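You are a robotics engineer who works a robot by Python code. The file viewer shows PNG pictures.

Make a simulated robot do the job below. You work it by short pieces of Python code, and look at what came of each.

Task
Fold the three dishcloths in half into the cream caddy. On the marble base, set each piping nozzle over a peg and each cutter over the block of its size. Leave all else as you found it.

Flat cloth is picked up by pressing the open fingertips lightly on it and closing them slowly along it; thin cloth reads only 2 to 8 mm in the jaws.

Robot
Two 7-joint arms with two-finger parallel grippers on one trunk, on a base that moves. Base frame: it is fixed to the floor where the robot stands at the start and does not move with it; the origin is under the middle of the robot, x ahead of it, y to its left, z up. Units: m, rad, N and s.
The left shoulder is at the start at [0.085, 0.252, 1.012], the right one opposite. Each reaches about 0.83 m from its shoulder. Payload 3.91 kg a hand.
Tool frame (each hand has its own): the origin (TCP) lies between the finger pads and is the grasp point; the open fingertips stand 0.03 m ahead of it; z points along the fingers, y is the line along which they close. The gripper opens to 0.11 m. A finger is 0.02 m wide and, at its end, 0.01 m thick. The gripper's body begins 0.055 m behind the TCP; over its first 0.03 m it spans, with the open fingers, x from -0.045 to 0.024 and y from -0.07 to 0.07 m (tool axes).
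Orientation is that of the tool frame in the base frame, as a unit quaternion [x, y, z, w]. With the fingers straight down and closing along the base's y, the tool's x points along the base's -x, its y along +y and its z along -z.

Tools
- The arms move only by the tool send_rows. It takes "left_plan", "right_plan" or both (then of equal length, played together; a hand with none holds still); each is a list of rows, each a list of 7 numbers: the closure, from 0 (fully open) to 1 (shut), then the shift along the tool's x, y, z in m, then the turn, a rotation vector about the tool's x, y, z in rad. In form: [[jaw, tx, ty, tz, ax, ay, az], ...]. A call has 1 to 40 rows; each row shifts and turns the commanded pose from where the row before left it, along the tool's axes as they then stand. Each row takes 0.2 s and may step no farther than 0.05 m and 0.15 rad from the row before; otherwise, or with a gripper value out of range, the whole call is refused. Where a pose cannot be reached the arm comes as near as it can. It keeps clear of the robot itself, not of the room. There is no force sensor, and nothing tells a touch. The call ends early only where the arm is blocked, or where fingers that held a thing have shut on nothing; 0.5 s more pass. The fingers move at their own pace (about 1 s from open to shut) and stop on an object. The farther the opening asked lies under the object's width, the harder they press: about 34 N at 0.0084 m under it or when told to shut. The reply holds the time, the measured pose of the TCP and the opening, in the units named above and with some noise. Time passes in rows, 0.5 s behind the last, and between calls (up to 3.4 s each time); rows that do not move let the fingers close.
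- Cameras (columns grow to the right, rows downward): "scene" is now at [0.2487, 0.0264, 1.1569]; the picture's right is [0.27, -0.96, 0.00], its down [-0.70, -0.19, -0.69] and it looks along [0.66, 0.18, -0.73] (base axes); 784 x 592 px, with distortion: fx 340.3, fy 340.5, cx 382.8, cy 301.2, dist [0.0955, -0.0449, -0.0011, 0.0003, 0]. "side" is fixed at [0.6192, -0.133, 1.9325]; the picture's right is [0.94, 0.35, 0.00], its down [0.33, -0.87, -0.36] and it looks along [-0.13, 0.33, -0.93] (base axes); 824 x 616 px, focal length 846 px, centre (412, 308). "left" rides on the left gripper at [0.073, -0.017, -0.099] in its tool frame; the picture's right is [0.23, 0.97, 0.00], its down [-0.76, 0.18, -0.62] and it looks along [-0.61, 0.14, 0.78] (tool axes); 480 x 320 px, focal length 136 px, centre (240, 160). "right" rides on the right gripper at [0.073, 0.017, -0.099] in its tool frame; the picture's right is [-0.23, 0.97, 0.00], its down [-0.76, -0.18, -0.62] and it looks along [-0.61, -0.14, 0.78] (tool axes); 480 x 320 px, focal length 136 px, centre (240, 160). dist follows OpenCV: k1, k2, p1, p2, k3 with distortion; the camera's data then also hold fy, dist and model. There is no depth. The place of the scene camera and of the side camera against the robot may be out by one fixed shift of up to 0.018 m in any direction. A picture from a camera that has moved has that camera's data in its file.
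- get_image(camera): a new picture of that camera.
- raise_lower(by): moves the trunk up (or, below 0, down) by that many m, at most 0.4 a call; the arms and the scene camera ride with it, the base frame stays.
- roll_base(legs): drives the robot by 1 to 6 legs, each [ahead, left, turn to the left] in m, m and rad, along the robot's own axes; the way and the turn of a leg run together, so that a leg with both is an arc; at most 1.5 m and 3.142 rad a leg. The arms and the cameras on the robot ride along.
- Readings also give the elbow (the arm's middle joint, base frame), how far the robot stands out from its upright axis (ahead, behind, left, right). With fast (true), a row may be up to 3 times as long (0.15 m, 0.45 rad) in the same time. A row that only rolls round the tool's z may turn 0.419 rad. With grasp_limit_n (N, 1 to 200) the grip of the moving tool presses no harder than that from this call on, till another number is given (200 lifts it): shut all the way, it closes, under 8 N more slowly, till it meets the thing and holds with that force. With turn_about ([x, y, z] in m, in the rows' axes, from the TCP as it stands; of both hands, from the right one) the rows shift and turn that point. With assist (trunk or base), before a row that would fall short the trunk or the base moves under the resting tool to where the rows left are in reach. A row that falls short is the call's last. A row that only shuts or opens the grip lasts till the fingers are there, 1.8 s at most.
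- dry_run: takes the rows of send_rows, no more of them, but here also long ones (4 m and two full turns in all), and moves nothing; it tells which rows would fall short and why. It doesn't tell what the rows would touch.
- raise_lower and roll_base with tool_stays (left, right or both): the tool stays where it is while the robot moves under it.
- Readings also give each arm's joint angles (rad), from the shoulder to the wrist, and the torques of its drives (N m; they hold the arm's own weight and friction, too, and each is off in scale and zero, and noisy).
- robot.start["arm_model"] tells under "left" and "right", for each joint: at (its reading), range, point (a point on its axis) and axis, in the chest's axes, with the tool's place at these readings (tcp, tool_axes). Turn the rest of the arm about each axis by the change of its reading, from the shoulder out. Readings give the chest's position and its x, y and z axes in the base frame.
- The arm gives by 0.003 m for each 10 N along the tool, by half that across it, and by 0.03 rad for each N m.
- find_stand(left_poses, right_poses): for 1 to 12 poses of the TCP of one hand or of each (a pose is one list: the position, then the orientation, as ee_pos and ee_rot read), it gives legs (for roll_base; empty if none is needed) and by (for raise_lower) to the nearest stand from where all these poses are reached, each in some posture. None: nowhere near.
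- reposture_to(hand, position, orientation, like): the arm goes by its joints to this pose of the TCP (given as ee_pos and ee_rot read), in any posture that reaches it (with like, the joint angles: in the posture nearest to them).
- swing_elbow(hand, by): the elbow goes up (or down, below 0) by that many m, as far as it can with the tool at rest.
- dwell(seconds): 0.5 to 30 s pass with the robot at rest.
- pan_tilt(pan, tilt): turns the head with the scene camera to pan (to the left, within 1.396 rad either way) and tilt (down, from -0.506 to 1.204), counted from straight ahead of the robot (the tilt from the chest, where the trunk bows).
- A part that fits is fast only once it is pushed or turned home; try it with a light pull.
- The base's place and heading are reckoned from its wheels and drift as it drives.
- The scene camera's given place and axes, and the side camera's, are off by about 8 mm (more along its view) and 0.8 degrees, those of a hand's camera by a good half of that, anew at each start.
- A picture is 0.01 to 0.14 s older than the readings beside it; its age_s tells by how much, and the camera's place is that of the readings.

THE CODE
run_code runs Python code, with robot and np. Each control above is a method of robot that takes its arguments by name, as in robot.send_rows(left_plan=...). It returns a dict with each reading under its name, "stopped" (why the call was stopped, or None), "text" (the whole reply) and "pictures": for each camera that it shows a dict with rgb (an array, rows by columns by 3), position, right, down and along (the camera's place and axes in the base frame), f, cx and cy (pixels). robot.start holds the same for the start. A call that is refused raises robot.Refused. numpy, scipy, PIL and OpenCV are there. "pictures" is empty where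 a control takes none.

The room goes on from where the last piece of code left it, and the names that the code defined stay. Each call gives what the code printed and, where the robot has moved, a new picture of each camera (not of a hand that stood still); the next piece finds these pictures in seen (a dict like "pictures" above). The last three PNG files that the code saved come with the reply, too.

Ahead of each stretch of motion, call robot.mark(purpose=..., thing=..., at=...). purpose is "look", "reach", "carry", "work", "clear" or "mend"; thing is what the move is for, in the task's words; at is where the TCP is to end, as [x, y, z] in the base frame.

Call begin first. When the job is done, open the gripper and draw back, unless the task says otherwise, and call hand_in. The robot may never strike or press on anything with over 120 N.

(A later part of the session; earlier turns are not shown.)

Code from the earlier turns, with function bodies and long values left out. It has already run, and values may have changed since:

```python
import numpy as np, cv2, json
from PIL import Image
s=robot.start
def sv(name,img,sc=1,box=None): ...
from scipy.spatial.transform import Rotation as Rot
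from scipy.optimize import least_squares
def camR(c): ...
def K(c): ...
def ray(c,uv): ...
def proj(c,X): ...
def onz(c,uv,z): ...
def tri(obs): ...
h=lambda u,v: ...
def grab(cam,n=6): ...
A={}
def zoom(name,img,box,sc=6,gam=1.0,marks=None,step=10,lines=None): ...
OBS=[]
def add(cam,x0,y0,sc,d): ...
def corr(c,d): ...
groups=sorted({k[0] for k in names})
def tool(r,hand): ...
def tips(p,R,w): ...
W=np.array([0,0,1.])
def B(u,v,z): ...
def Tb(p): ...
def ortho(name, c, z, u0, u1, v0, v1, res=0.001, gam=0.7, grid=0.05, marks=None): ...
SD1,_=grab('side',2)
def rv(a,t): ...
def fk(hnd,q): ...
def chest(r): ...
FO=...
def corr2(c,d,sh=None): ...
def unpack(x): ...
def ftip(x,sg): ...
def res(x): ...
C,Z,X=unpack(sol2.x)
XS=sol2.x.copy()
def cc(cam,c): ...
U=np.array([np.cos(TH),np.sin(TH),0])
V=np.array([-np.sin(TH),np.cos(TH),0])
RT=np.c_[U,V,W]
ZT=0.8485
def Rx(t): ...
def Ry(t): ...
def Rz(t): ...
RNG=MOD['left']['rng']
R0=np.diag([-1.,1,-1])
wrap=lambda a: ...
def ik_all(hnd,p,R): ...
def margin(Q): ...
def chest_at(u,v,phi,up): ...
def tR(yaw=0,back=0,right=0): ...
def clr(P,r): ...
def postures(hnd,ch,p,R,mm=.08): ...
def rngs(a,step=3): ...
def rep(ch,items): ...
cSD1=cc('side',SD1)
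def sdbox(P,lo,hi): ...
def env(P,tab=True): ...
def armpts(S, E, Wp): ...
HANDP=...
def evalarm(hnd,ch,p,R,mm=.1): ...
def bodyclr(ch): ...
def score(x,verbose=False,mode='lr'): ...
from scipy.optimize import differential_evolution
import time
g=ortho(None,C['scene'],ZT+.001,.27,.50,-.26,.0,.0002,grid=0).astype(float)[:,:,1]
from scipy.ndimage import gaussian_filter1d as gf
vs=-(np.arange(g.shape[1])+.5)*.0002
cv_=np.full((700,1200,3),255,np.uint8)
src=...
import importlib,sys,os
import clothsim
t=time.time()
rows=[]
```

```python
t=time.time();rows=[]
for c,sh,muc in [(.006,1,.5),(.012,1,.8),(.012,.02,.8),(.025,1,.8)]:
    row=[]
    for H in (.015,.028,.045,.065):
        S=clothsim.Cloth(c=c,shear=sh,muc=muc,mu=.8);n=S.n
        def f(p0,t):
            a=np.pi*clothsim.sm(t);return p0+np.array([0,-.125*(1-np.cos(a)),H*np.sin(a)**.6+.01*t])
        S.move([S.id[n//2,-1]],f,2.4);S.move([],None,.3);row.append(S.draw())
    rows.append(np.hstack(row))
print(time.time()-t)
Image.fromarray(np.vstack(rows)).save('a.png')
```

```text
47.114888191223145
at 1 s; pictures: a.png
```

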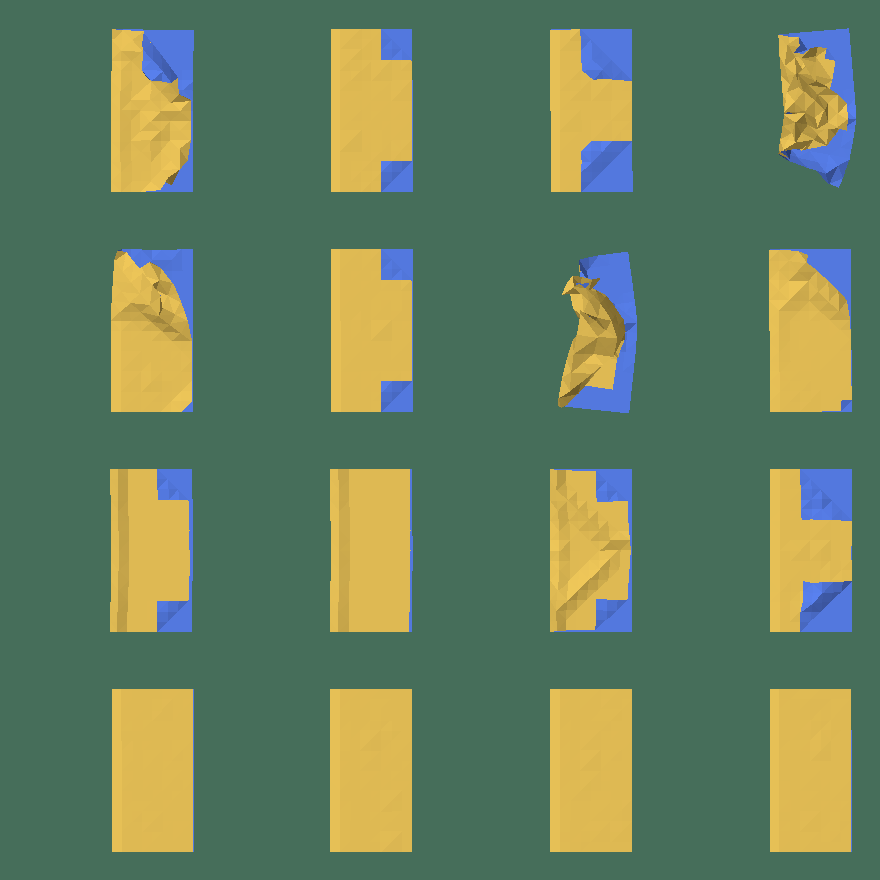

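```python
robot.mark(purpose='reach',thing='blue dishcloth',at=list(s['left_ee_pos']))
r=robot.raise_lower(by=0.10,tool_stays='left'); print(r['text'])
r=robot.pan_tilt(pan=0.5,tilt=0.95); print(r['text'][-300:])
LAST=r
```

```text
time_s: 3.5
left_ee_pos: [0.3871, 0.2664, 1.0192]
left_ee_rot: [-0.003, 1.0, -0.001, 0.002]
left_width: 0.1101
left_joint angles: [-0.051, 2.218, 0.735, 2.243, 2.04, -1.292, 1.012]
left_joint torques: [11.29, 6.76, 6.56, -2.98, 0.11, -0.13, -0.03]
left_elbow: [0.2041, 0.5049, 1.28]
right_ee_pos: [0.1959, -0.4345, 1.1321]
right_ee_rot: [0.003, 1.0, 0.0, -0.001]
right_width: 0.1101
right_joint angles: [1.751, 2.014, -0.469, 2.33, -0.86, 2.007, -2.576]
right_joint torques: [-0.95, 4.07, 3.55, -4.68, 0.03, 0.01, 0.04]
right_elbow: [-0.0451, -0.559, 1.175]
trunk travel left (down, up): [-0.372, 0.142]
robot x, y, heading: [0.0003, -0.0016, 0.001]
stands out: [0.44, 0.3, 0.58, 0.64]
chest position: [0.0519, 0.0, 1.1174]
chest axes: [[0.873, 0.0, -0.4877], [0.0, 1.0, 0.0], [0.4877, 0.0, 0.873]]
head pan, tilt: [0.85, 0.351]
ow: [-0.0451, -0.559, 1.175]
trunk travel left (down, up): [-0.372, 0.142]
robot x, y, heading: [0.0003, -0.0016, 0.001]
stands out: [0.44, 0.3, 0.58, 0.64]
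chest position: [0.0519, 0.0, 1.1173]
chest axes: [[0.873, 0.0, -0.4878], [0.0, 1.0, 0.0], [0.4878, 0.0, 0.873]]
head pan, tilt: [0.501, 0.949]
at 5 s; pictures: scene, right, side
```

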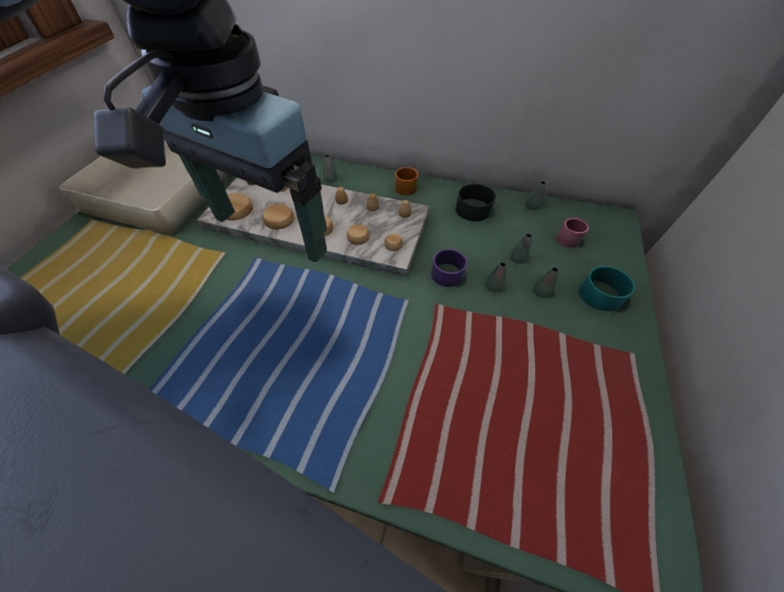

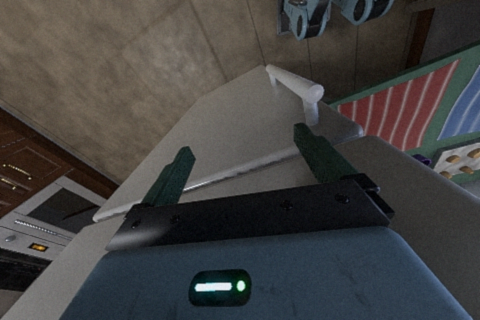

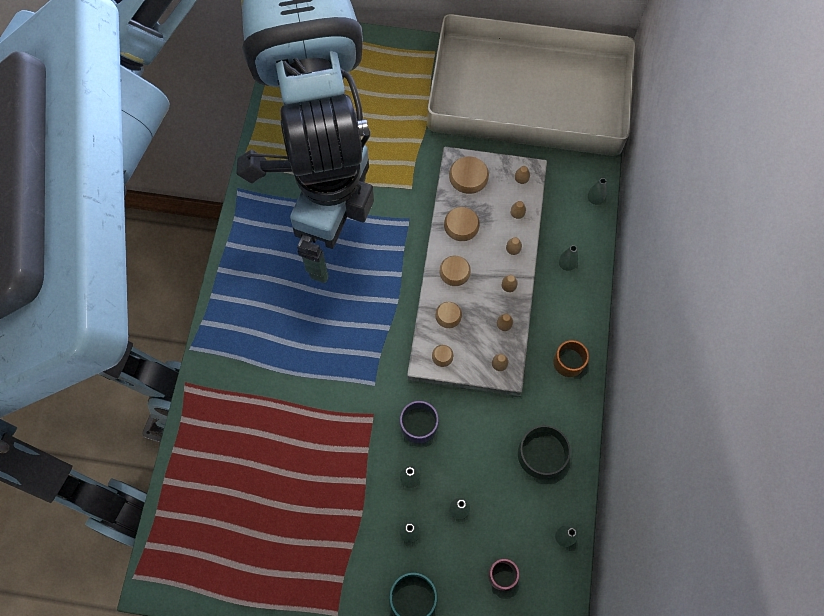

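```python
from scipy.interpolate import PchipInterpolator
from scipy.spatial.transform import Slerp
def meas(r=None):
    r=r or LAST; p,R=tool(r,'left'); return RT.T@p,RT.T@R
def chT(r=None):
    cp,cR=chest(r or LAST); return RT.T@cp,RT.T@cR
CMD=dict(zip('pR',meas())); CMD['w']=.11
def path(wps,speed=.2,rate=.6,start=None,nmin=1,ease=True):
    """wps: [(p,R,w)] in table axes; one flowing curve through them -> list of poses"""
    st=start or (CMD['p'],CMD['R'],CMD['w']); Wp=[st]+[(np.array(p,float),R,w) for p,R,w in wps]
    d=[max(np.linalg.norm(b[0]-a[0])/speed,Rot.from_matrix(a[1].T@b[1]).magnitude()/rate,1e-3) for a,b in zip(Wp,Wp[1:])]
    tt=np.r_[0,np.cumsum(d)];fp=PchipInterpolator(tt,np.array([w[0] for w in Wp]));fw=PchipInterpolator(tt,[w[2] for w in Wp]);fr=Slerp(tt,Rot.from_matrix([w[1] for w in Wp]))
    n=max(nmin,int(np.ceil(tt[-1]/.2))+(1 if ease and tt[-1]>.3 else 0))
    while True:
        wt=np.ones(n)
        if ease and n>=3: wt[0]=.55;wt[-1]=.4
        ts=np.minimum(np.cumsum(wt)/wt.sum()*tt[-1],tt[-1]);out=[(fp(t),fr(t).as_matrix(),float(fw(t))) for t in ts]
        pr=[st]+out
        if all(np.linalg.norm(b[0]-a[0])<.0495 and Rot.from_matrix(a[1].T@b[1]).magnitude()<.148 for a,b in zip(pr,pr[1:])): return out
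        n+=1
def chain(*segs):
    out=[]
    for wps,kw in segs: out+=path(wps,start=out[-1] if out else None,**kw)
    return out
def torows(poses,start=None):
    p,R=start[:2] if start else (CMD['p'],CMD['R']);rows=[]
    for p2,R2,w in poses:
        rows.append([float(np.clip(1-w/.11,0,1)),*map(float,R.T@(p2-p)),*map(float,Rot.from_matrix(R.T@R2).as_rotvec())]);p,R=p2,R2
    return rows
def predict(poses,q=None,r=None,show=True):
    cp,cR=chT(r);q=np.array(q if q is not None else (r or LAST)['left_joint angles']);out=[]
    for p,R,w in poses:
        pc=cR.T@(p-cp);Rc=cR.T@R
        for it in range(12):
            pp,RR,P,Ax=fk('left',q);e=np.r_[pc-pp,Rot.from_matrix(Rc@RR.T).as_rotvec()]
            if np.abs(e).max()<1e-4:break
            J=np.r_[np.cross(Ax,pp-P).T,Ax.T];dq=J.T@np.linalg.solve(J@J.T+1e-5*np.eye(6),e);q=q+dq*min(1,.15/np.abs(dq).max())
        Pw=P@cR.T+cp;pts,rr=armpts(Pw[1],Pw[3],Pw[5]);hp=p+HANDP@R.T
        out.append(dict(q=q.copy(),E=Pw[3],m=margin(q),ce=(env(pts[0])-rr).min(),ch=env(hp,False).min(),cs=(sdbox((pts[0]-cp)@cR,[-.125,-.175,-.35],[.125,.175,.09])-rr).min(),err=np.abs(e).max()))
    if show:
        print('n',len(out),'joint margin %.2f (j%d) arm clr %.3f hand clr %.3f chest %.3f err %.3f'%(min(o['m'] for o in out),1+np.argmin(np.min([np.minimum(o['q']-RNG[:,0],RNG[:,1]-o['q']) for o in out],0)),min(o['ce'] for o in out),min(o['ch'] for o in out),min(o['cs'] for o in out),max(o['err'] for o in out)),'end q',q.round(2),'E',out[-1]['E'].round(3))
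    return out
def dry(poses):
    if len(poses)>40: poses=[poses[i] for i in np.unique(np.round(np.linspace(0,len(poses)-1,40)).astype(int))]
    t=robot.dry_run(left_plan=torows(poses))['text'];print(t);return t
def status(r=None):
    r=r or LAST;p,R=meas(r)
    print('t',r['time_s'],'stopped',r['stopped'],'p',p.round(4),'err mm',((p-CMD['p'])*1e3).round(1),'rot err',Rot.from_matrix(R@CMD['R'].T).as_rotvec().round(3),'w',r['left_width'])
    print('  q',r['left_joint angles'],'tau',r['left_joint torques'],'E',Tb(r['left_elbow']).round(3),'chest',r['chest position'],'base',r['robot x, y, heading'])
LOG=[]
def go(poses,**kw):
    global LAST
    for i in range(0,len(poses),40):
        ch=poses[i:i+40];r=robot.send_rows(left_plan=torows(ch),**kw);LAST=r;LOG.append(r)
        CMD['p'],CMD['R'],CMD['w']=ch[-1][0].copy(),ch[-1][1].copy(),ch[-1][2]
        if r['stopped']:
            print(r['text']);status();CMD['p'],CMD['R']=meas();raise RuntimeError('stopped')
    status();return r
def mark(purpose,thing,p): robot.mark(purpose=purpose,thing=thing,at=[float(x) for x in B(*p).round(4)])
print(CMD)
pb=np.array([.381,.267,.89])
P=path([((.385,.262,.93),tR(),.04),(pb,tR(),.04)]);predict(P);dry(P)
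P2=P+path([((.381,.22,.91),tR(0,0,10),0),((.381,.1,.91),tR(0,0,40),0),((.381,.02,.88),tR(0,0,50),0)],start=P[-1]);predict(P2);dry(P2)
```

```text
{'p': array([0.43282808, 0.18253883, 1.0197    ]), 'R': array([[-0.98047499,  0.19661229,  0.00352042],
       [ 0.19660325,  0.98047925, -0.00275795],
       [-0.00399394, -0.00201197, -0.99999   ]]), 'w': 0.11}
n 6 joint margin 0.03 (j4) arm clr 0.045 hand clr 0.284 chest 0.121 err 0.000 end q [-0.05  1.8   0.36  2.48  1.53 -1.29  1.22] E [0.252 0.534 1.165]
every row is in reach
n 15 joint margin -0.75 (j2) arm clr 0.045 hand clr 0.224 chest -0.000 err 0.000 end q [-0.65  3.31  0.83  1.75  2.14 -1.62  1.72] E [0.403 0.095 1.217]
left hand would fall short: row 12, 13, 14, 15 (row 12: joint 2, 6 at its end (1 is at the shoulder); short by 0.022 m and 0.087 rad; another posture of the arm reaches the last pose; with assist the robot looks for a place from which the rows are in reach)
at 5 s; pictures: scene, side
```

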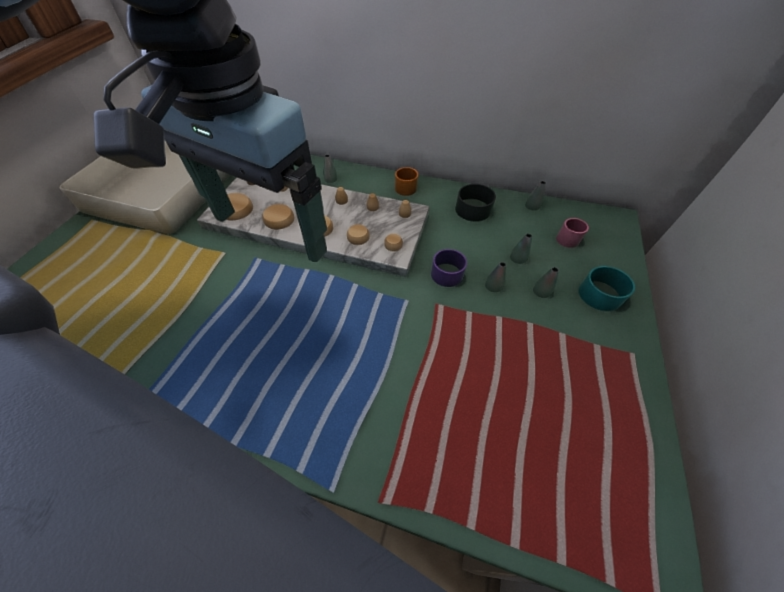

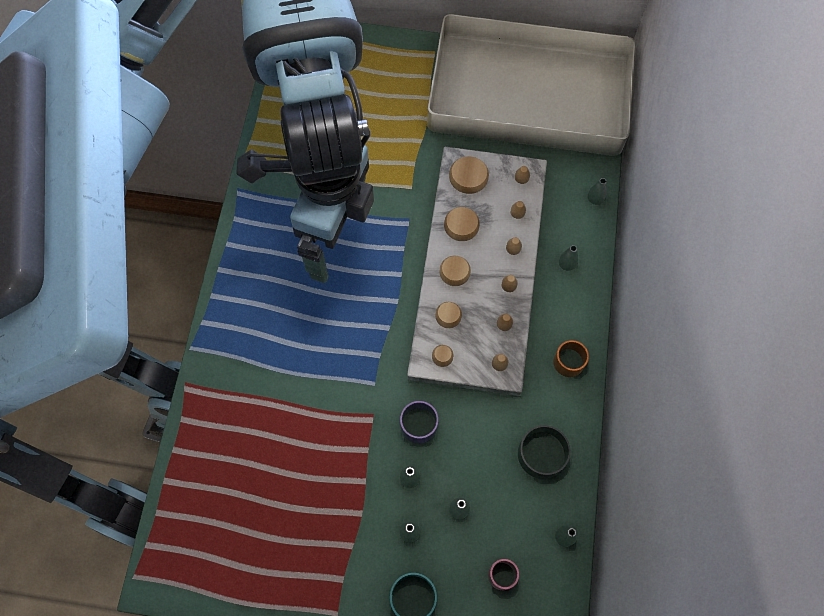

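```python
def chest_at(u,v,phi,up):
    bow=np.polyval(np.polyfit([0,.1,.242],[.612,.5096,.33],2),up); x=np.polyval(np.polyfit([0,.1,.242],[.0691,.0519,.022],2),up)
    Rb=Rz(np.radians(phi)); return np.array([u,v,0])+Rb@np.array([x,0,1.024+.934*up]),Rb@Ry(bow)
def tA(az,tilt,yaw=0):
    """fingers point down and toward azimuth az (deg from +u) by tilt; closing line level for yaw=0"""
    return Rz(np.radians(az))@Ry(np.radians(-tilt))@Rz(np.radians(yaw))@R0
KEY=[('bR',(.38,.065,.88),tR()),('bM',(.38,.17,.91),tR(0,0,-15)),('bL',(.38,.30,.88),tR(0,0,-45)),('bL0',(.38,.267,.88),tR()),('bR1',(.38,.03,.88),tR(0,0,45)),
('rR',(.38,-.225,.88),tR()),('rL',(.38,.01,.88),tR(0,0,-45)),
('yN',(.28,.46,.88),tR(90)),('yF',(.49,.46,.885),tR(90,-30)),('yR',(.38,.36,.88),tR()),
('cR',(.475,-.06,.88),tR(90)),('cRu',(.42,-.06,1.12),tR(90,20)),('cY',(.475,.4,.88),tR(90)),('cad0',(.54,.52,1.11),tR(90,20)),('cad1',(.755,.52,.885),tR(90,40)),
('n4',(.763,-.118,.89),tA(-25,35)),('n6',(.767,.365,.89),tA(10,35)),('te',(.586,-.218,.885),tA(-40,25)),('pk',(.69,-.176,.885),tA(-30,30)),('p1',(.656,.087,.91),tA(-10,30)),('b5',(.58,.36,.9),tA(15,30))]
def rep2(st):
    ch=chest_at(*st);out=[]
    for nm,p,R in KEY:
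        e=evalarm('left',ch,p,R,.06)
        if e is None: out.append(nm+'[X]');continue
        ok=(e['ce']>.015)&(e['cs']>.0);nat=e['Q'][:,1]<np.pi/2;d=np.degrees(e['ps'])
        out.append('%s[%s|%s]'%(nm,rngs(d[ok&nat]),rngs(d[ok&~nat])))
    print(st,'body %.3f'%bodyclr(ch),' '.join(out),'\n')
for st in [(0,0,-11.7,.1),(0,0,-11.7,.2),(-.04,0,-30,.2),(0,0,-25,.2),(0,.03,-30,.24),(-.06,0,-30,.1)]: rep2(st)
```

```text
(0, 0, -11.7, 0.1) body -0.002 bR[75..153|105..120] bM[X] bL[-180..-129,18..54,174..177|54..54,90..153] bL0[X] bR1[126..162|-] rR[-|-] rL[66..129|102..132] yN[-174..-93,39..66|39..135] yF[-174..-87,78..96|81..150] yR[-171..-141,48..51|81..138] cR[72..165|-] cRu[117..153|-] cY[-180..-81,45..54,75..75|75..144] cad0[-165..-108,27..36|39..117] cad1[-171..108|87..162] n4[27..153|-] n6[-159..-27,3..114|87..138] te[57..147|-] pk[48..150|-] p1[45..138|96..117] b5[-162..-141,39..90|81..141] 

(0, 0, -11.7, 0.2) body 0.005 bR[60..141|-] bM[39..111|102..141] bL[-162..-120,15..87|99..168] bL0[48..105|102..147] bR1[114..150|-] rR[-|-] rL[-3..126|123..126] yN[-180..-75,36..78,165..177|45..174] yF[-159..-72,69..114|108..162] yR[-156..-129,42..90|90..156] cR[51..153|-] cRu[96..162|-] cY[-162..-60,36..99|96..156] cad0[-177..-87,27..60|60..141] cad1[-153..129|-] n4[X] n6[-150..129|126..138] te[63..120|-] pk[X] p1[-15..138|-] b5[-150..-129,-51..-36,15..108|99..150] 

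(-0.04, 0, -30, 0.2) body 0.129 bR[54..117|108..138] bM[-159..-135,33..87|81..150] bL[-180..-123,15..84,162..177|-180..-159,51..177] bL0[-171..-111,39..84|72..162] bR1[108..141|-] rR[48..156|-] rL[-9..111|111..150] yN[-177..-78,30..72|-180..-138,93..177] yF[-180..-72,66..93|-180..-159,96..177] yR[-180..-75,33..78,165..177|42..174] cR[48..135|117..117] cRu[93..141|96..123] cY[-180..-69,30..81,162..177|-180..-180,45..177] cad0[-171..-93,21..51|24..147] cad1[-156..123|-] n4[-141..138|-] n6[-162..111|-180..-180,108..153,162..177] te[-3..144|-] pk[-27..141|-] p1[-147..-138,-45..-15,0..117|105..144] b5[-180..-45,9..87,171..177|72..156,168..168] 

(0, 0, -25, 0.2) body 0.086 bR[57..126|114..132] bM[X] bL[-180..-123,18..84,159..177|-180..-168,51..177] bL0[X] bR1[108..150|-] rR[51..150|-] rL[-6..114|117..120,129..144] yN[-180..-78,30..72|-180..-147,90..177] yF[-177..-72,66..93|-180..-174,96..177] yR[-180..-75,36..81,162..177|42..171] cR[54..141|-] cRu[99..150|-] cY[-180..-69,33..84,159..177|48..171] cad0[-171..-96,24..54|30..135] cad1[-165..114|-180..-162,117..177] n4[-30..141|-] n6[-162..111|105..168] te[9..150|-] pk[-6..144|-] p1[-30..-21,15..120|108..138] b5[-174..-48,15..87|81..156] 

(0, 0.03, -30, 0.24) body 0.127 bR[48..126|123..129] bM[X] bL[-180..-117,15..90,156..177|-180..-156,63..177] bL0[-144..-126,33..96|96..165] bR1[102..144|-] rR[27..147|-] rL[-3..117|132..144] yN[-180..-69,24..75|-180..-144,99..150,156..177] yF[-171..-69,63..99|-180..-165,102..177] yR[-180..-66,30..84,153..165,171..177|-180..-180,54..165,171..177] cR[42..138|-] cRu[93..159|-] cY[-180..-60,27..87,153..177|-180..-180,42..177] cad0[-171..-90,27..60|27..144] cad1[-156..120|-180..-180,132..177] n4[-141..-126,-54..141|-] n6[-156..117|117..162,168..174] te[3..144|-] pk[-15..141|-] p1[-33..123|117..141] b5[-165..-27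,-3..93|90..159] 

(-0.06, 0, -30, 0.1) body 0.120 bR[63..111|93..138] bM[X] bL[-180..-135,15..72|33..177] bL0[X] bR1[117..147|-] rR[72..165|-] rL[X] yN[-168..-96,36..66|-] yF[-180..-90,72..72,162..177|-180..-174,72..177] yR[-174..-93,39..66|39..141] cR[63..135|96..123] cRu[105..129|105..135] cY[-180..-87,36..69|39..153] cad0[-162..-111,21..33|21..117] cad1[-180..90,171..177|-180..-132,84..177] n4[-144..-123,-63..135|-] n6[-180..-27,-15..90,177..177|78..147,156..165] te[33..147|-] pk[-24..141|-] p1[-156..-144,-54..-54,33..105|84..138] b5[-180..-75,27..69|51..147]
at 5 s; pictures: none, as the robot has not moved
```

```python
mark('reach','blue dishcloth',(.40,.04,1.12))
r=robot.roll_base(legs=[[-.037,-.014,float(np.radians(-18.4))]]); print(r['text'])
r=robot.raise_lower(by=0.10); print(r['text']); LAST=r
CMD['p'],CMD['R']=meas(); print(CMD, chT())
```

```text
time_s: 6.7
left_ee_pos: [0.4106, 0.1286, 1.0202]
left_ee_rot: [0.151, 0.989, -0.001, 0.003]
left_width: 0.1101
left_joint angles: [-0.049, 2.218, 0.735, 2.243, 2.04, -1.293, 1.012]
left_joint torques: [11.1, 6.25, 6.41, -2.75, 0.03, -0.01, 0.05]
left_elbow: [0.308, 0.4121, 1.28]
right_ee_pos: [0.016, -0.4815, 1.1328]
right_ee_rot: [0.156, 0.988, 0.0, 0.0]
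right_width: 0.1101
right_joint angles: [1.751, 2.014, -0.468, 2.328, -0.86, 2.007, -2.576]
right_joint torques: [-0.98, 4.31, 3.2, -4.69, -0.05, -0.05, 0.0]
right_elbow: [-0.2511, -0.5271, 1.1749]
trunk travel left (down, up): [-0.372, 0.142]
robot x, y, heading: [-0.036, -0.0083, -0.307]
stands out: [0.44, 0.3, 0.58, 0.64]
chest position: [0.0108, -0.0238, 1.1174]
chest axes: [[0.8321, -0.2645, -0.4875], [0.303, 0.953, 0.0001], [0.4645, -0.1478, 0.8731]]
head pan, tilt: [0.501, 0.949]
time_s: 8.5
left_ee_pos: [0.4112, 0.1281, 1.1183]
left_ee_rot: [0.151, 0.989, -0.001, 0.003]
left_width: 0.1101
left_joint angles: [-0.223, 2.388, 0.56, 2.135, 2.126, -1.127, 0.88]
left_joint torques: [12.11, 5.25, 6.36, -3.24, 0.13, -0.15, 0.06]
left_elbow: [0.278, 0.3819, 1.4249]
right_ee_pos: [0.0168, -0.4815, 1.2313]
right_ee_rot: [0.156, 0.988, 0.0, -0.001]
right_width: 0.1101
right_joint angles: [1.482, 1.887, -0.466, 2.299, -0.942, 2.007, -2.515]
right_joint torques: [1.05, 5.14, 3.7, -4.44, 0.05, 0.05, 0.07]
right_elbow: [-0.2491, -0.542, 1.2759]
trunk travel left (down, up): [-0.472, 0.042]
robot x, y, heading: [-0.0361, -0.0084, -0.309]
stands out: [0.44, 0.28, 0.55, 0.65]
chest position: [-0.0223, -0.0133, 1.2227]
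chest axes: [[0.9118, -0.2902, -0.2904], [0.3033, 0.9529, -0.0001], [0.2767, -0.088, 0.9569]]
head pan, tilt: [0.501, 0.949]
{'p': array([0.4286206 , 0.04218329, 1.1183    ]), 'R': array([[-0.87423016,  0.48548671,  0.00492676],
       [ 0.48547174,  0.87424339, -0.00396098],
       [-0.00623019, -0.001071  , -0.99998002]]), 'w': 0.11} (array([-0.02453114, -0.008509  ,  1.2227    ]), array([[ 8.34149787e-01,  4.89967925e-01,  2.53149137e-01],
       [-4.68817036e-01,  8.71745796e-01, -1.42205501e-01],
       [-2.90400000e-01, -1.00000000e-04,  9.56900000e-01]]))
at 8 s; pictures: scene, right, left, side
```

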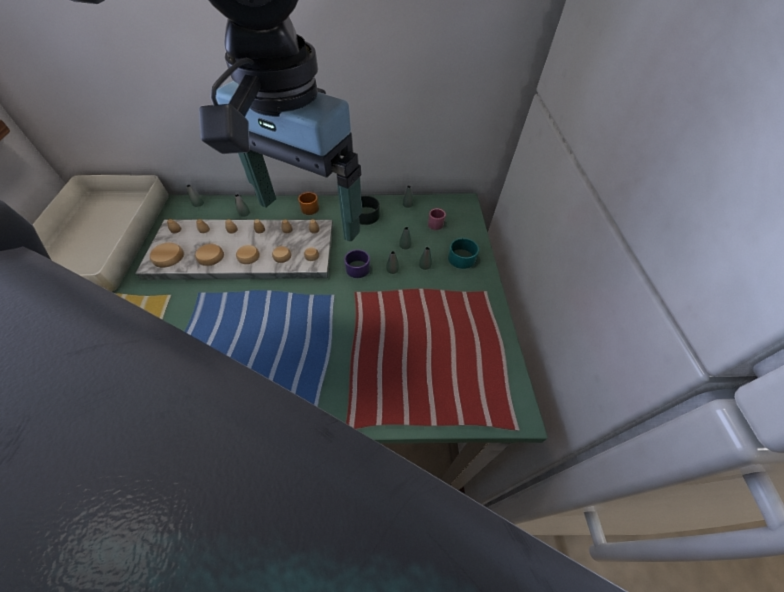

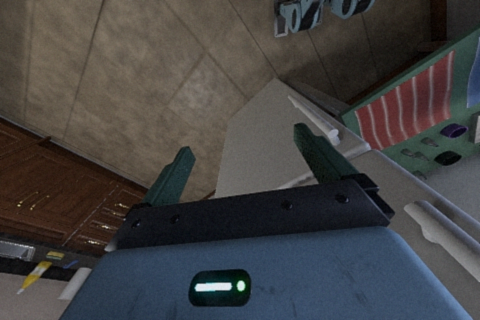

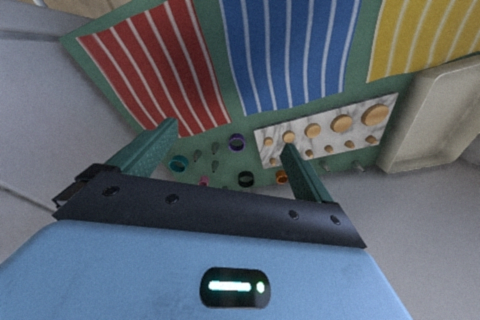

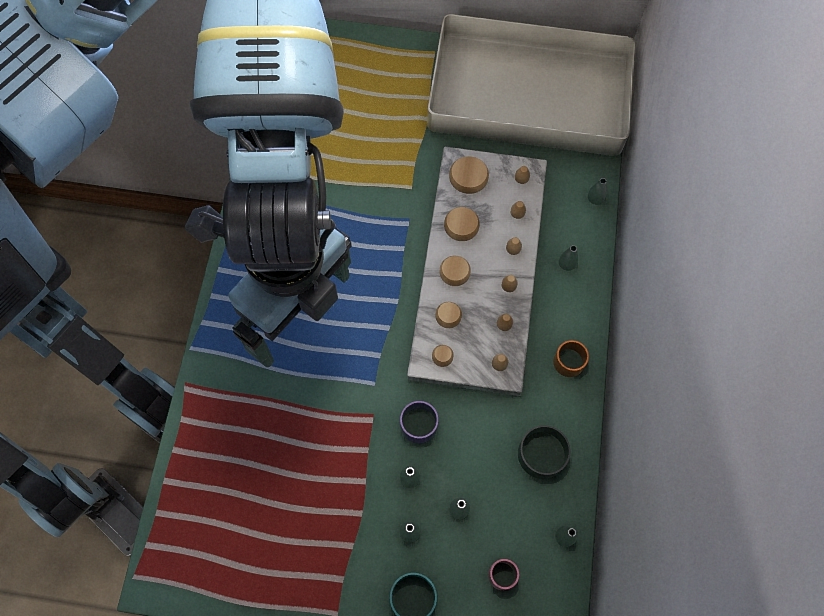

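```python
def patch(c,P,half=.02,res=.001):
    g=np.arange(-half,half+1e-9,res);uu,vv=np.meshgrid(g,g,indexing='ij');Pw=P+uu.reshape(-1,1)*U+vv.reshape(-1,1)*V
    px=proj(c,Pw)-.5;H,Wd=c['rgb'].shape[:2]
    if px.min()<1 or px[:,0].max()>Wd-2 or px[:,1].max()>H-2 or ((Pw-c['position'])@c['along']).min()<.02: return None
    return cv2.remap(c['rgb'].astype(np.float32),px[:,0].reshape(uu.shape).astype(np.float32),px[:,1].reshape(uu.shape).astype(np.float32),cv2.INTER_CUBIC)
def match(cref,c,P,half=.016,search=.012,res=.0005,blur=2.5):
    a=patch(cref,P,half,res);b=patch(c,P,half+search,res)
    if a is None or b is None: return None,0
    a=cv2.GaussianBlur(a,(0,0),blur);b=cv2.GaussianBlur(b,(0,0),1.0)
    m=cv2.matchTemplate(b,a,cv2.TM_CCOEFF_NORMED);i,j=np.unravel_index(m.argmax(),m.shape)
    if min(i,j)==0 or i==m.shape[0]-1 or j==m.shape[1]-1: return None,0
    di=.5*(m[i-1,j]-m[i+1,j])/(m[i-1,j]-2*m[i,j]+m[i+1,j]);dj=.5*(m[i,j-1]-m[i,j+1])/(m[i,j-1]-2*m[i,j]+m[i,j+1])
    return np.array([(i+di)*res-search,(j+dj)*res-search]),m[i,j]
REF=cSD1
# extra cloth features from the side picture
for k,(a,b) in dict(t_rnl=(1071,927),t_rnr=(1455,930),t_bnr=(999,934),t_bnl=(617,919),t_bfr=(1019,543),t_rn2=(1143,916),t_rn3=(1207,916),t_rn4=(1270,917),t_rn5=(1333,918),t_rn6=(1396,918),t_r6=(1399,538),t_bn4=(815,914),t_bn5=(877,918),t_bn3=(753,912),t_yfl=(183,536),t_y5=(432,531),t_y6=(495,538)).items():
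    X[k]=B(.85-b*.00065,.7-a*.00065,Z['t'])
S2,_=grab('scene',5);L2,_=grab('left',6);SD2,_=grab('side',3);R2=LAST
for nm,c in (('scene',cc('scene',S2)),('left',cc('left',L2))):
    print(nm)
    for k,P in X.items():
        if k[0] in 'tm':
            d,q=match(REF,c,P)
            if q>.8: print('  ',k,Tb(P)[:2].round(3),(d*1e3).round(1),round(q,2))
```

```text
scene
   m_fl [0.689 0.404] [-4.9  6.3] 0.94
   m_fr [0.689 0.054] [-1.   6.5] 0.98
   m_nl [0.539 0.404] [-4.4  4.5] 0.99
   m_nr [0.539 0.053] [-1.9  5.1] 0.98
   t_b1 [0.506 0.282] [-3.   4.3] 0.98
   t_b2 [0.505 0.242] [-2.5  4.5] 0.99
   t_b3 [0.508 0.202] [-2.   4.6] 0.99
   t_b4 [0.509 0.162] [-2.3  4.6] 0.99
   t_b5 [0.503 0.121] [-2.3  4.7] 0.99
   t_b6 [0.498 0.081] [-1.5  4.9] 0.99
   t_bfl [0.506 0.29 ] [-2.9  4.3] 0.98
   t_r1 [ 0.502 -0.008] [-0.2  5.6] 0.99
   t_r2 [ 0.503 -0.048] [-0.2  5.7] 0.99
   t_r3 [ 0.507 -0.088] [0.2 5.8] 0.99
   t_r4 [ 0.509 -0.127] [0.  6.2] 0.99
   t_r5 [ 0.504 -0.168] [0.7 6.5] 0.99
   t_rfl [0.502 0.   ] [-0.1  5.6] 0.99
   t_yfr [0.501 0.337] [-4.  4.] 0.99
   t_rnl [0.247 0.004] [4.9 2.8] 0.85
   t_bfr [0.497 0.038] [-1.1  5.1] 0.99
   t_rn2 [ 0.255 -0.043] [0.9 3.5] 0.98
   t_rn3 [ 0.255 -0.085] [1.5 3.6] 0.98
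   t_rn4 [ 0.254 -0.126] [1.8 3.9] 0.99
   t_rn5 [ 0.253 -0.166] [2.3 4.1] 0.99
   t_rn6 [ 0.253 -0.207] [3.1 4.2] 0.99
   t_r6 [ 0.5   -0.209] [1.3 6.6] 0.99
   t_y6 [0.5   0.378] [-4.8  3.8] 0.98
left
   m_fl [0.689 0.404] [-2.3  7.1] 0.97
   m_fr [0.689 0.054] [1.9 6. ] 0.95
   m_nl [0.539 0.404] [-3.4  4.7] 0.99
   m_nr [0.539 0.053] [-0.6  4.9] 0.99
   t_b1 [0.506 0.282] [-1.5  4.8] 0.98
   t_b2 [0.505 0.242] [-1.1  5.1] 0.98
   t_b3 [0.508 0.202] [-0.8  5.1] 0.98
   t_b4 [0.509 0.162] [-0.6  5.4] 0.98
   t_b5 [0.503 0.121] [-0.2  5.5] 0.98
   t_b6 [0.498 0.081] [0.2 5.7] 0.98
   t_bfl [0.506 0.29 ] [-1.4  4.8] 0.98
   t_r1 [ 0.502 -0.008] [1.4 5.6] 0.96
   t_r2 [ 0.503 -0.048] [1.3 5.9] 0.97
   t_r3 [ 0.507 -0.088] [1.5 5.6] 0.96
   t_r4 [ 0.509 -0.127] [1.7 5.6] 0.96
   t_rfl [0.502 0.   ] [1.6 5.6] 0.96
   t_yfr [0.501 0.337] [-2.5  4. ] 0.98
   t_rnr [ 0.246 -0.246] [2.5 4.1] 0.93
   t_bfr [0.497 0.038] [0.2 5.6] 0.97
   t_rn6 [ 0.253 -0.207] [2.9 4.3] 0.98
   t_y5 [0.505 0.419] [-3.3  3.3] 0.98
   t_y6 [0.5   0.378] [-2.8  3.9] 0.98
at 8 s; pictures: none, as the robot has not moved
```

```python
VIEWS={'scene':('scene',A['scene'],0),'s1':('scene',A['s1'],0),'side':('side',A['side'],0),'left':('left',A['left'],0),'s2':('scene',S2,1),'l2':('left',L2,1)}
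OB2=list(OBS)
for k in X:
    if not any(c=='side' and kk==k for c,kk,_ in OB2) and k not in('t_rnl','t_bnl'): OB2.append(('side',k,proj(C['side'],X[k])))
for vn,c in (('s2',cc('scene',S2)),('l2',cc('left',L2))):
    for k,P in X.items():
        if k[0] in 'tm' and k not in('t_rnl','t_bnl'):
            d,q=match(REF,c,P)
            if q>.92: OB2.append((vn,k,proj(c,P+d[0]*U+d[1]*V)))
names2=sorted({k for _,k,_ in OB2})
def drift(c,dd):
    c=dict(c);R=Rz(dd[2]);c['position']=R@c['position']+np.r_[dd[:2],0]
    for k in('right','down','along'):c[k]=R@c[k]
    return c
def camof(x,kind,c,ep,dd=None):
    if kind=='side': return corr2(c,x[6:12],x[21:24])
    c=corr2(c,x[0:6],x[18:21]) if kind=='scene' else corr2(c,x[12:18])
    return drift(c,x[30:33]) if ep else c
NQ=36
def unpack2(x):
    C={k:camof(x,*v) for k,v in VIEWS.items()};C['left']['position']=C['left']['position']+x[24:27];C['l2']['position']=C['l2']['position']+x[33:36]
    Z=dict(zip(groups,x[NQ:NQ+len(groups)]));xy=x[NQ+len(groups):].reshape(-1,2)
    return C,Z,{k:np.r_[xy[i],Z[k[0]]] for i,k in enumerate(names2)}
byv={vn:([k for c,k,_ in OB2 if c==vn],np.array([uv for c,k,uv in OB2 if c==vn])) for vn in VIEWS}
def res2(x):
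    C,Z,Xp=unpack2(x);r=[((proj(C[vn],np.array([Xp[k] for k in ks]))-uv)/.35).ravel() for vn,(ks,uv) in byv.items()]
    r+=[(proj(C[c],ftip(x,sg))-uv)/.7 for c,sg,uv in FO]
    r.append(x[:NQ]/np.r_[[.004,.004,.007],[.008]*3,[.004,.004,.007],[.008]*3,[.003,.003,.004],[.005]*3,[.008]*6,[.002]*3,[.001,.002,.002],[.02]*3,[.002]*3])
    return np.concatenate(r)
x2=np.r_[XS[:30],np.zeros(6),[Z[g] for g in groups],np.concatenate([X[k][:2] for k in names2])]
sol3=least_squares(res2,x2,loss='soft_l1');C3,Z3,X3=unpack2(sol3.x)
print(sol3.x[:NQ].reshape(-1,3).round(4),Z3,np.sqrt(np.mean(res2(sol3.x)**2)))
cov=np.linalg.inv(sol3.jac.T@sol3.jac); print(np.sqrt(np.diag(cov))[:NQ+6].reshape(-1,3).round(4))
e=X3['m_nl']-X3['m_nr'];print(np.degrees(np.arctan2(-e[0],e[1])),np.linalg.norm(e),np.linalg.norm(X3['m_fr']-X3['m_nr']))
for k in names2:
    if k[0]!='t':print(k,Tb(X3[k]).round(4),((Tb(X3[k])-Tb(X[k]))*1e3).round(1))
```

```text
[[ 0.0005  0.0016 -0.0068]
 [ 0.0108 -0.0026 -0.0024]
 [ 0.0006  0.0006  0.0035]
 [ 0.0032  0.0088  0.0028]
 [ 0.0056  0.0019  0.0045]
 [ 0.0032  0.0026  0.0046]
 [ 0.0077 -0.0091 -0.0077]
 [ 0.0028  0.0001 -0.0059]
 [ 0.0001 -0.0001  0.0008]
 [-0.0004  0.0016 -0.0009]
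 [ 0.0004 -0.0009 -0.0091]
 [-0.0006  0.0005 -0.0001]] {'b': np.float64(0.881408486438033), 'c': np.float64(0.8787397362887959), 'm': np.float64(0.8681264596451131), 'n': np.float64(0.89564220853126), 'p': np.float64(0.8929247126416882), 't': np.float64(0.8514121094258934)} 0.5580525890786815
[[0.0027 0.0029 0.002 ]
 [0.0015 0.0017 0.0012]
 [0.0037 0.0037 0.0066]
 [0.0022 0.0029 0.0022]
 [0.0005 0.0014 0.0018]
 [0.0028 0.0019 0.0016]
 [0.0022 0.0032 0.0042]
 [0.0048 0.0045 0.0067]
 [0.0015 0.0015 0.0015]
 [0.0002 0.0004 0.002 ]
 [0.0005 0.0008 0.001 ]
 [0.0015 0.0015 0.0015]
 [0.0026 0.0026 0.0026]
 [0.0026 0.0026 0.0026]]
11.644926418202266 0.34805422564317146 0.14865206367763353
b_1 [0.5799 0.0864 0.8814] [-0.8  0.5  1.6]
b_2 [0.5797 0.1441 0.8814] [-0.8 -0.1  1.6]
b_3 [0.5791 0.2081 0.8814] [-0.8 -0.7  1.6]
b_4 [0.5798 0.28   0.8814] [-0.8 -1.3  1.6]
b_5 [0.5795 0.3585 0.8814] [-0.7 -2.   1.6]
c_bk [ 0.7225 -0.0185  0.8787] [-2.3  1.4  1.6]
c_or [0.7466 0.1103 0.8787] [-2.5  0.2  1.6]
c_pk [ 0.6887 -0.1722  0.8787] [-2.1  2.9  1.6]
c_pu [ 0.5614 -0.0037  0.8787] [-0.7  1.3  1.6]
c_te [ 0.5854 -0.2137  0.8787] [-1.1  3.4  1.6]
m_fl [0.6872 0.4023 0.8681] [-1.7 -2.   1.8]
m_fr [0.6868 0.0543 0.8681] [-1.8  0.6  1.8]
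m_nl [0.5384 0.4016 0.8681] [-0.3 -2.3  1.8]
m_nr [0.5382 0.0535 0.8681] [-0.6  0.7  1.8]
n_1 [ 0.5604 -0.0725  0.8956] [-0.8  2.   1.5]
n_2 [ 0.57   -0.1383  0.8956] [-0.9  2.6  1.5]
n_3 [ 0.6268 -0.1015  0.8956] [-1.4  2.2  1.5]
n_4 [ 0.7605 -0.1148  0.8956] [-2.8  2.3  1.5]
n_5 [0.7324 0.255  0.8956] [-2.2 -1.2  1.5]
n_6 [0.7644 0.3641 0.8956] [-2.4 -2.2  1.5]
p_1 [0.654  0.0885 0.8929] [-1.6  0.4  1.5]
p_2 [0.6544 0.1444 0.8929] [-1.6 -0.1  1.5]
p_3 [0.6542 0.2001 0.8929] [-1.5 -0.6  1.5]
p_4 [0.6543 0.2559 0.8929] [-1.5 -1.1  1.5]
p_5 [0.6545 0.3117 0.8929] [-1.5 -1.6  1.5]
p_6 [0.6546 0.3672 0.8929] [-1.4 -2.1  1.5]
at 8 s; pictures: none, as the robot has not moved
```

```python
XS=sol3.x.copy();X=dict(X3);Z=dict(Z3);DD=XS[30:33].copy()
e=X['m_nl']-X['m_nr']; TH=np.arctan2(-e[0],e[1])
U=np.array([np.cos(TH),np.sin(TH),0]);V=np.array([-np.sin(TH),np.cos(TH),0]);RT=np.c_[U,V,W]
def cc(cam,c):
    if cam=='side': return camof(XS,'side',c,0)
    return drift(camof(XS,cam,c,0),DD)
def told2T(p): return RT.T@(Rz(DD[2])@np.array(p)+np.r_[DD[:2],0])
def T2told(p): return Rz(-DD[2])@(RT@np.array(p,float)-np.r_[DD[:2],0])
def meas(r=None):
    r=r or LAST; p,R=tool(r,'left'); return told2T(p),RT.T@Rz(DD[2])@R
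def chT(r=None):
    cp,cR=chest(r or LAST); return told2T(cp),RT.T@Rz(DD[2])@cR
def mark(purpose,thing,p): robot.mark(purpose=purpose,thing=thing,at=[float(x) for x in T2told(p).round(4)])
def toldpose(p,R): return [float(x) for x in T2told(p)],[float(x) for x in Rot.from_matrix(Rz(-DD[2])@RT@R).as_quat()]
CMD['p'],CMD['R']=meas();REF=cc('side',SD1);ZC=Z['t']
ortho('a.png',REF,ZC,.22,.54,-.28,.34,.0004)
ch=chT();print('shoulder',ch[0]+ch[1]@[.02,.252,0])
q0=np.array(LAST['left_joint angles'])
tp=np.array([.381,.064,.97]);e=evalarm('left',ch,tp,tR())
for i in np.where(e['Q'][:,1]<1.57)[0][::3]:
    q=e['Q'][i];dev=[];mz=9;cl=9;cs=9
    for t in np.linspace(0,1,41):
        p,R,P,_=fk('left',q0+(q-q0)*t);p=ch[0]+ch[1]@p;R=ch[1]@R;Pw=P@ch[1].T+ch[0];pts,rr=armpts(Pw[1],Pw[3],Pw[5])
        dev.append(np.linalg.norm(p-(CMD['p']+(tp-CMD['p'])*t)));mz=min(mz,p[2]);cl=min(cl,(env(pts[0])-rr).min(),env(p+HANDP@R.T).min());cs=min(cs,sdbox((p+HANDP@R.T-ch[0])@ch[1],[-.125,-.175,-.35],[.125,.175,.09]).min())
    print(round(np.degrees(e['ps'][i])),q.round(2),'dev %.3f minz %.3f clr %.3f chest %.3f'%(max(dev),mz,cl,cs),e['E'][i].round(2))
```

```text
shoulder [0.11758296 0.19987554 1.2168668 ]
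66 [ 0.97  0.99 -0.75  2.35  1.25 -1.89  1.64] dev 0.157 minz 0.969 clr 0.105 chest 0.138 [0.37 0.36 1.07]
75 [ 1.18  1.08 -1.01  2.35  1.31 -1.74  1.69] dev 0.160 minz 0.970 clr 0.103 chest 0.138 [0.39 0.37 1.11]
84 [ 1.47  1.13 -1.33  2.35  1.36 -1.6   1.72] dev 0.164 minz 0.970 clr 0.099 chest 0.138 [0.4  0.37 1.16]
93 [ 1.8   1.14 -1.71  2.35  1.41 -1.45  1.75] dev 0.167 minz 0.970 clr 0.094 chest 0.138 [0.41 0.37 1.2 ]
102 [ 2.1   1.09 -2.05  2.35  1.45 -1.3   1.77] dev 0.167 minz 0.969 clr 0.090 chest 0.138 [0.41 0.36 1.24]
111 [ 2.33  1.01 -2.33  2.35  1.5  -1.15  1.79] dev 0.162 minz 0.968 clr 0.089 chest 0.136 [0.41 0.34 1.29]
69 [ 1.03  1.02 -0.83  2.35 -1.87  1.84 -1.48] dev 0.206 minz 0.970 clr 0.105 chest 0.123 [0.38 0.36 1.09]
78 [ 1.27  1.1  -1.11  2.35 -1.81  1.7  -1.44] dev 0.208 minz 0.970 clr 0.102 chest 0.123 [0.39 0.37 1.13]
87 [ 1.57  1.14 -1.46  2.35 -1.76  1.55 -1.41] dev 0.214 minz 0.970 clr 0.097 chest 0.122 [0.4  0.37 1.17]
96 [ 1.9   1.13 -1.83  2.35 -1.72  1.4  -1.38] dev 0.221 minz 0.970 clr 0.092 chest 0.121 [0.41 0.37 1.22]
105 [ 2.19  1.07 -2.15  2.35 -1.67  1.25 -1.37] dev 0.226 minz 0.970 clr 0.090 chest 0.119 [0.41 0.35 1.26]
114 [ 2.39  0.98 -2.4   2.35 -1.63  1.11 -1.35] dev 0.227 minz 0.970 clr 0.089 chest 0.118 [0.41 0.34 1.3 ]
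at 8 s; pictures: a.png
```

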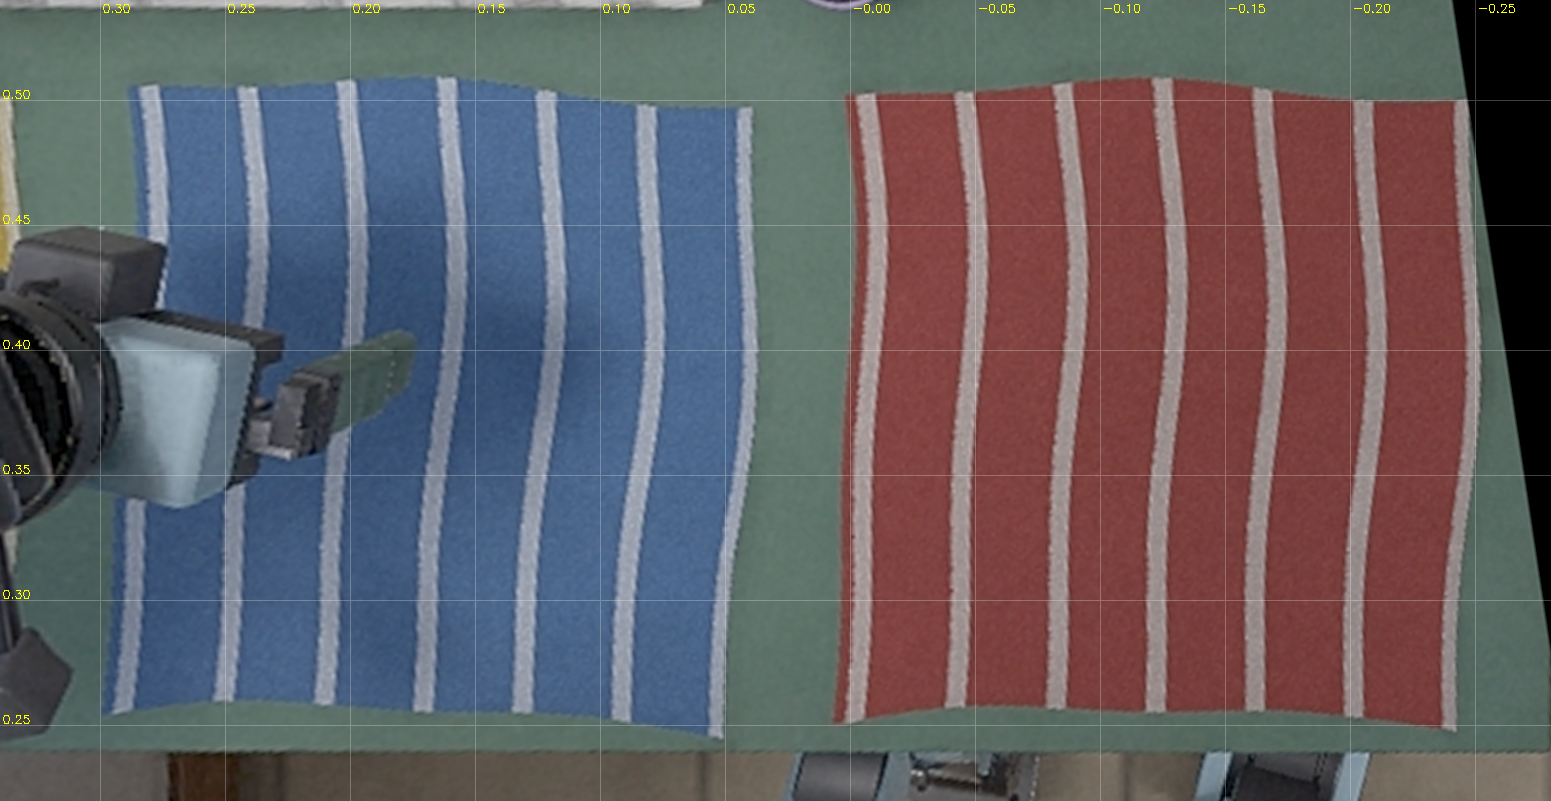

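```python
tp=np.array([.373,.066,.96]);tRr=tR(-1.5)
mark('reach','blue dishcloth',(.373,.066,.88))
pp,qq=toldpose(tp,tRr)
r=robot.reposture_to(hand='left',position=pp,orientation=qq,like=[1.3,1.1,-1.15,2.35,1.33,-1.68,1.68]);LAST=r
CMD['p'],CMD['R']=tp,tRr;status()
P=path([((.373,.066,.892),tRr,.036)],nmin=4);predict(P);dry(P)
P2=P+path([((.375,.10,.91),tR(0,0,-8),0),((.378,.22,.912),tR(0,0,-35),0),((.38,.30,.88),tR(0,0,-50),0)],start=P[-1]);predict(P2);dry(P2)
```

```text
t 12.5 stopped None p [0.373  0.0656 0.9598] err mm [ 0.  -0.4 -0.2] rot err [0.002 0.004 0.004] w 0.1101
  q [1.293, 1.112, -1.19, 2.367, 1.307, -1.648, 1.696] tau [11.01, 4.38, 6.77, 2.01, -0.03, -0.03, 0.04] E [0.386 0.378 1.135] chest [-0.0234, -0.013, 1.2237] base [-0.0361, -0.0083, -0.309]
n 4 joint margin 0.15 (j4) arm clr 0.173 hand clr 0.323 chest 0.126 err 0.000 end q [ 1.17  1.09 -1.28  2.29  1.12 -1.52  1.66] E [0.381 0.373 1.11 ]
every row is in reach
n 13 joint margin 0.10 (j5) arm clr 0.056 hand clr 0.227 chest 0.126 err 0.000 end q [ 1.5   1.93 -2.09  1.91  2.76 -0.73 -0.56] E [0.196 0.524 1.237]
every row is in reach
at 12 s; pictures: scene, left, side
```

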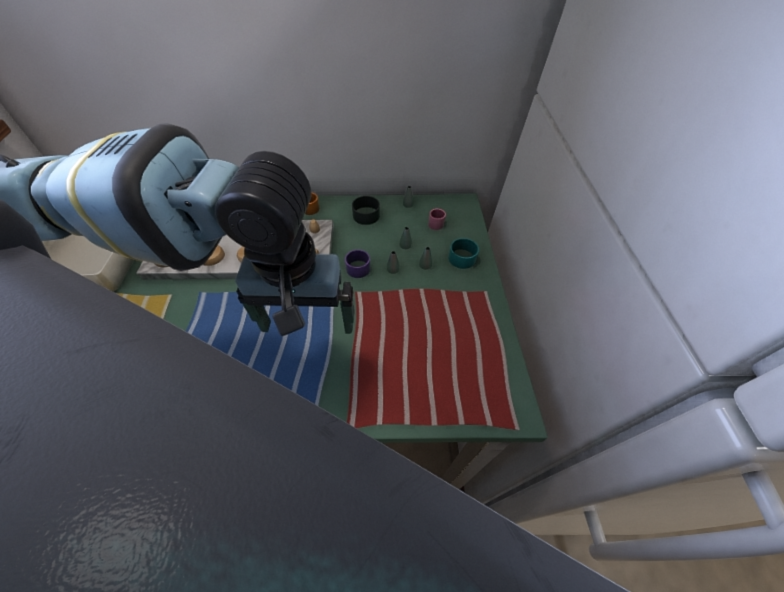

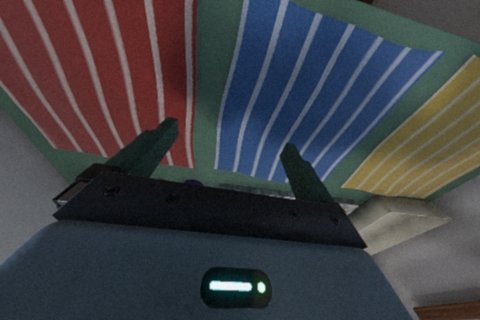

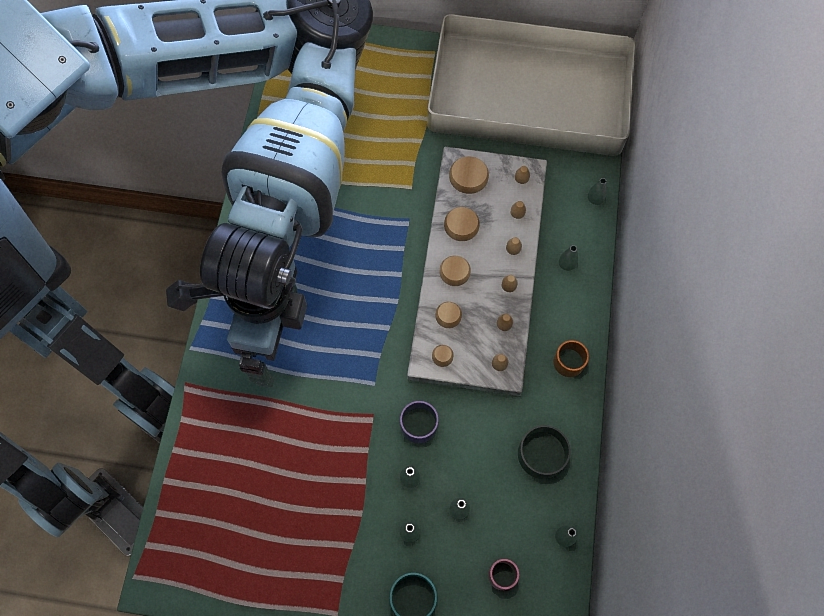

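```python
from scipy.optimize import minimize
def Tcam(c):
    return c
def handmask(c,w,p,R):
    m=np.zeros((320,480),np.uint8)
    cv2.fillPoly(m,[np.array([(0,262),(50,215),(88,165),(335,197),(372,245),(420,320),(0,320)],np.int32)],1)
    for sy in(-1,1):
        pts=np.array([[x,sy*(w/2+t),z] for x in(-.013,.013) for t,z in((-.001,.033),(.014,.033),(-.001,-.05),(.022,-.05),(.02,.01))])
        uv=proj(c,(p+pts@R.T)@RT.T);cv2.fillConvexPoly(m,cv2.convexHull(uv.astype(np.int32)),1)
    return cv2.dilate(m,np.ones((5,5),np.uint8))>0
def localize(c,mask,cells,ref=None,half=.016,res=.001,rot=False,show=True):
    """cells: table-axes points on flat surfaces; returns where the camera really is, minus where it is told (table axes)"""
    ref=ref or REF;g=np.arange(-half,half+1e-9,res);uu,vv=np.meshgrid(g,g,indexing='ij');off=np.c_[uu.ravel(),vv.ravel(),0*uu.ravel()]
    img=cv2.GaussianBlur(c['rgb'].astype(np.float32),(0,0),.7);rimg=cv2.GaussianBlur(ref['rgb'].astype(np.float32),(0,0),.7);PP=[];TT=[]
    def samp(im,cam,P):
        px=(proj(cam,P.reshape(-1,3))-.5).astype(np.float32).reshape(P.shape[0],P.shape[1],2);return cv2.remap(im,px[...,0],px[...,1],cv2.INTER_LINEAR)
    def nrm(a):
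        a=a-a.mean(1,keepdims=True);return a/np.sqrt((a*a).sum((1,2),keepdims=True)+1e-6)
    for P in cells:
        Pw=(np.array(P)+off)@RT.T
        if ((Pw-c['position'])@c['along']).min()<.03: continue
        px=proj(c,Pw);H,Wd=mask.shape
        if px.min()<5 or px[:,0].max()>Wd-5 or px[:,1].max()>H-5 or mask[px[:,1].astype(int),px[:,0].astype(int)].any() or np.ptp(px,axis=0).min()<7: continue
        PP.append(Pw)
    PP=np.array(PP);T0=samp(rimg,ref,PP);ok=T0.std(1).max(1)>6;PP=PP[ok];T0=nrm(T0[ok])
    def cam(x):
        c2=dict(c);c2['position']=c['position']+RT@x[:3]*1e-3
        if rot:
            Rr=Rot.from_rotvec(RT@x[3:]*1e-2).as_matrix()
            for k in('right','down','along'):c2[k]=Rr@c[k]
        return c2
    ncc=lambda x:(nrm(samp(img,cam(x),PP))*T0).sum((1,2))
    x=np.zeros(6 if rot else 3)
    for thr in(-1,.75):
        keep=ncc(x)>thr
        x=minimize(lambda x:-ncc(x)[keep].sum()+(x[3:]**2).sum()*.002,x,method='Nelder-Mead',options=dict(initial_simplex=x+np.r_[np.zeros((1,len(x))),np.diag([2,2,2,.4,.4,.4][:len(x)])],xatol=.02,fatol=1e-5,maxfev=900)).x
    if show: print('cells',len(PP),keep.sum(),'ncc %.3f'%ncc(x)[keep].mean(),'offset mm',x.round(2))
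    return x[:3]*1e-3,cam(x)
def look(n=5):
    c,_=grab('left',n);c=cc('left',c);p,R=meas();return c,handmask(c,LAST['left_width'],p,R)
L3,m3=look();RAW3=L3
cells=[(u,v,ZC) for u in np.arange(.26,.52,.02) for v in np.arange(-.25,.16,.02)]+[(u,v,ZC) for u in (.28,.30,.5) for v in np.arange(.16,.3,.02)]
localize(L3,m3,cells);localize(L3,m3,cells,rot=True)
```

```text
cells 161 155 ncc 0.933 offset mm [ 5.16 -4.63  2.87]
cells 161 160 ncc 0.950 offset mm [ 1.03 -3.93  2.21  0.13 -0.52 -1.29]
at 12 s; pictures: none, as the robot has not moved
```

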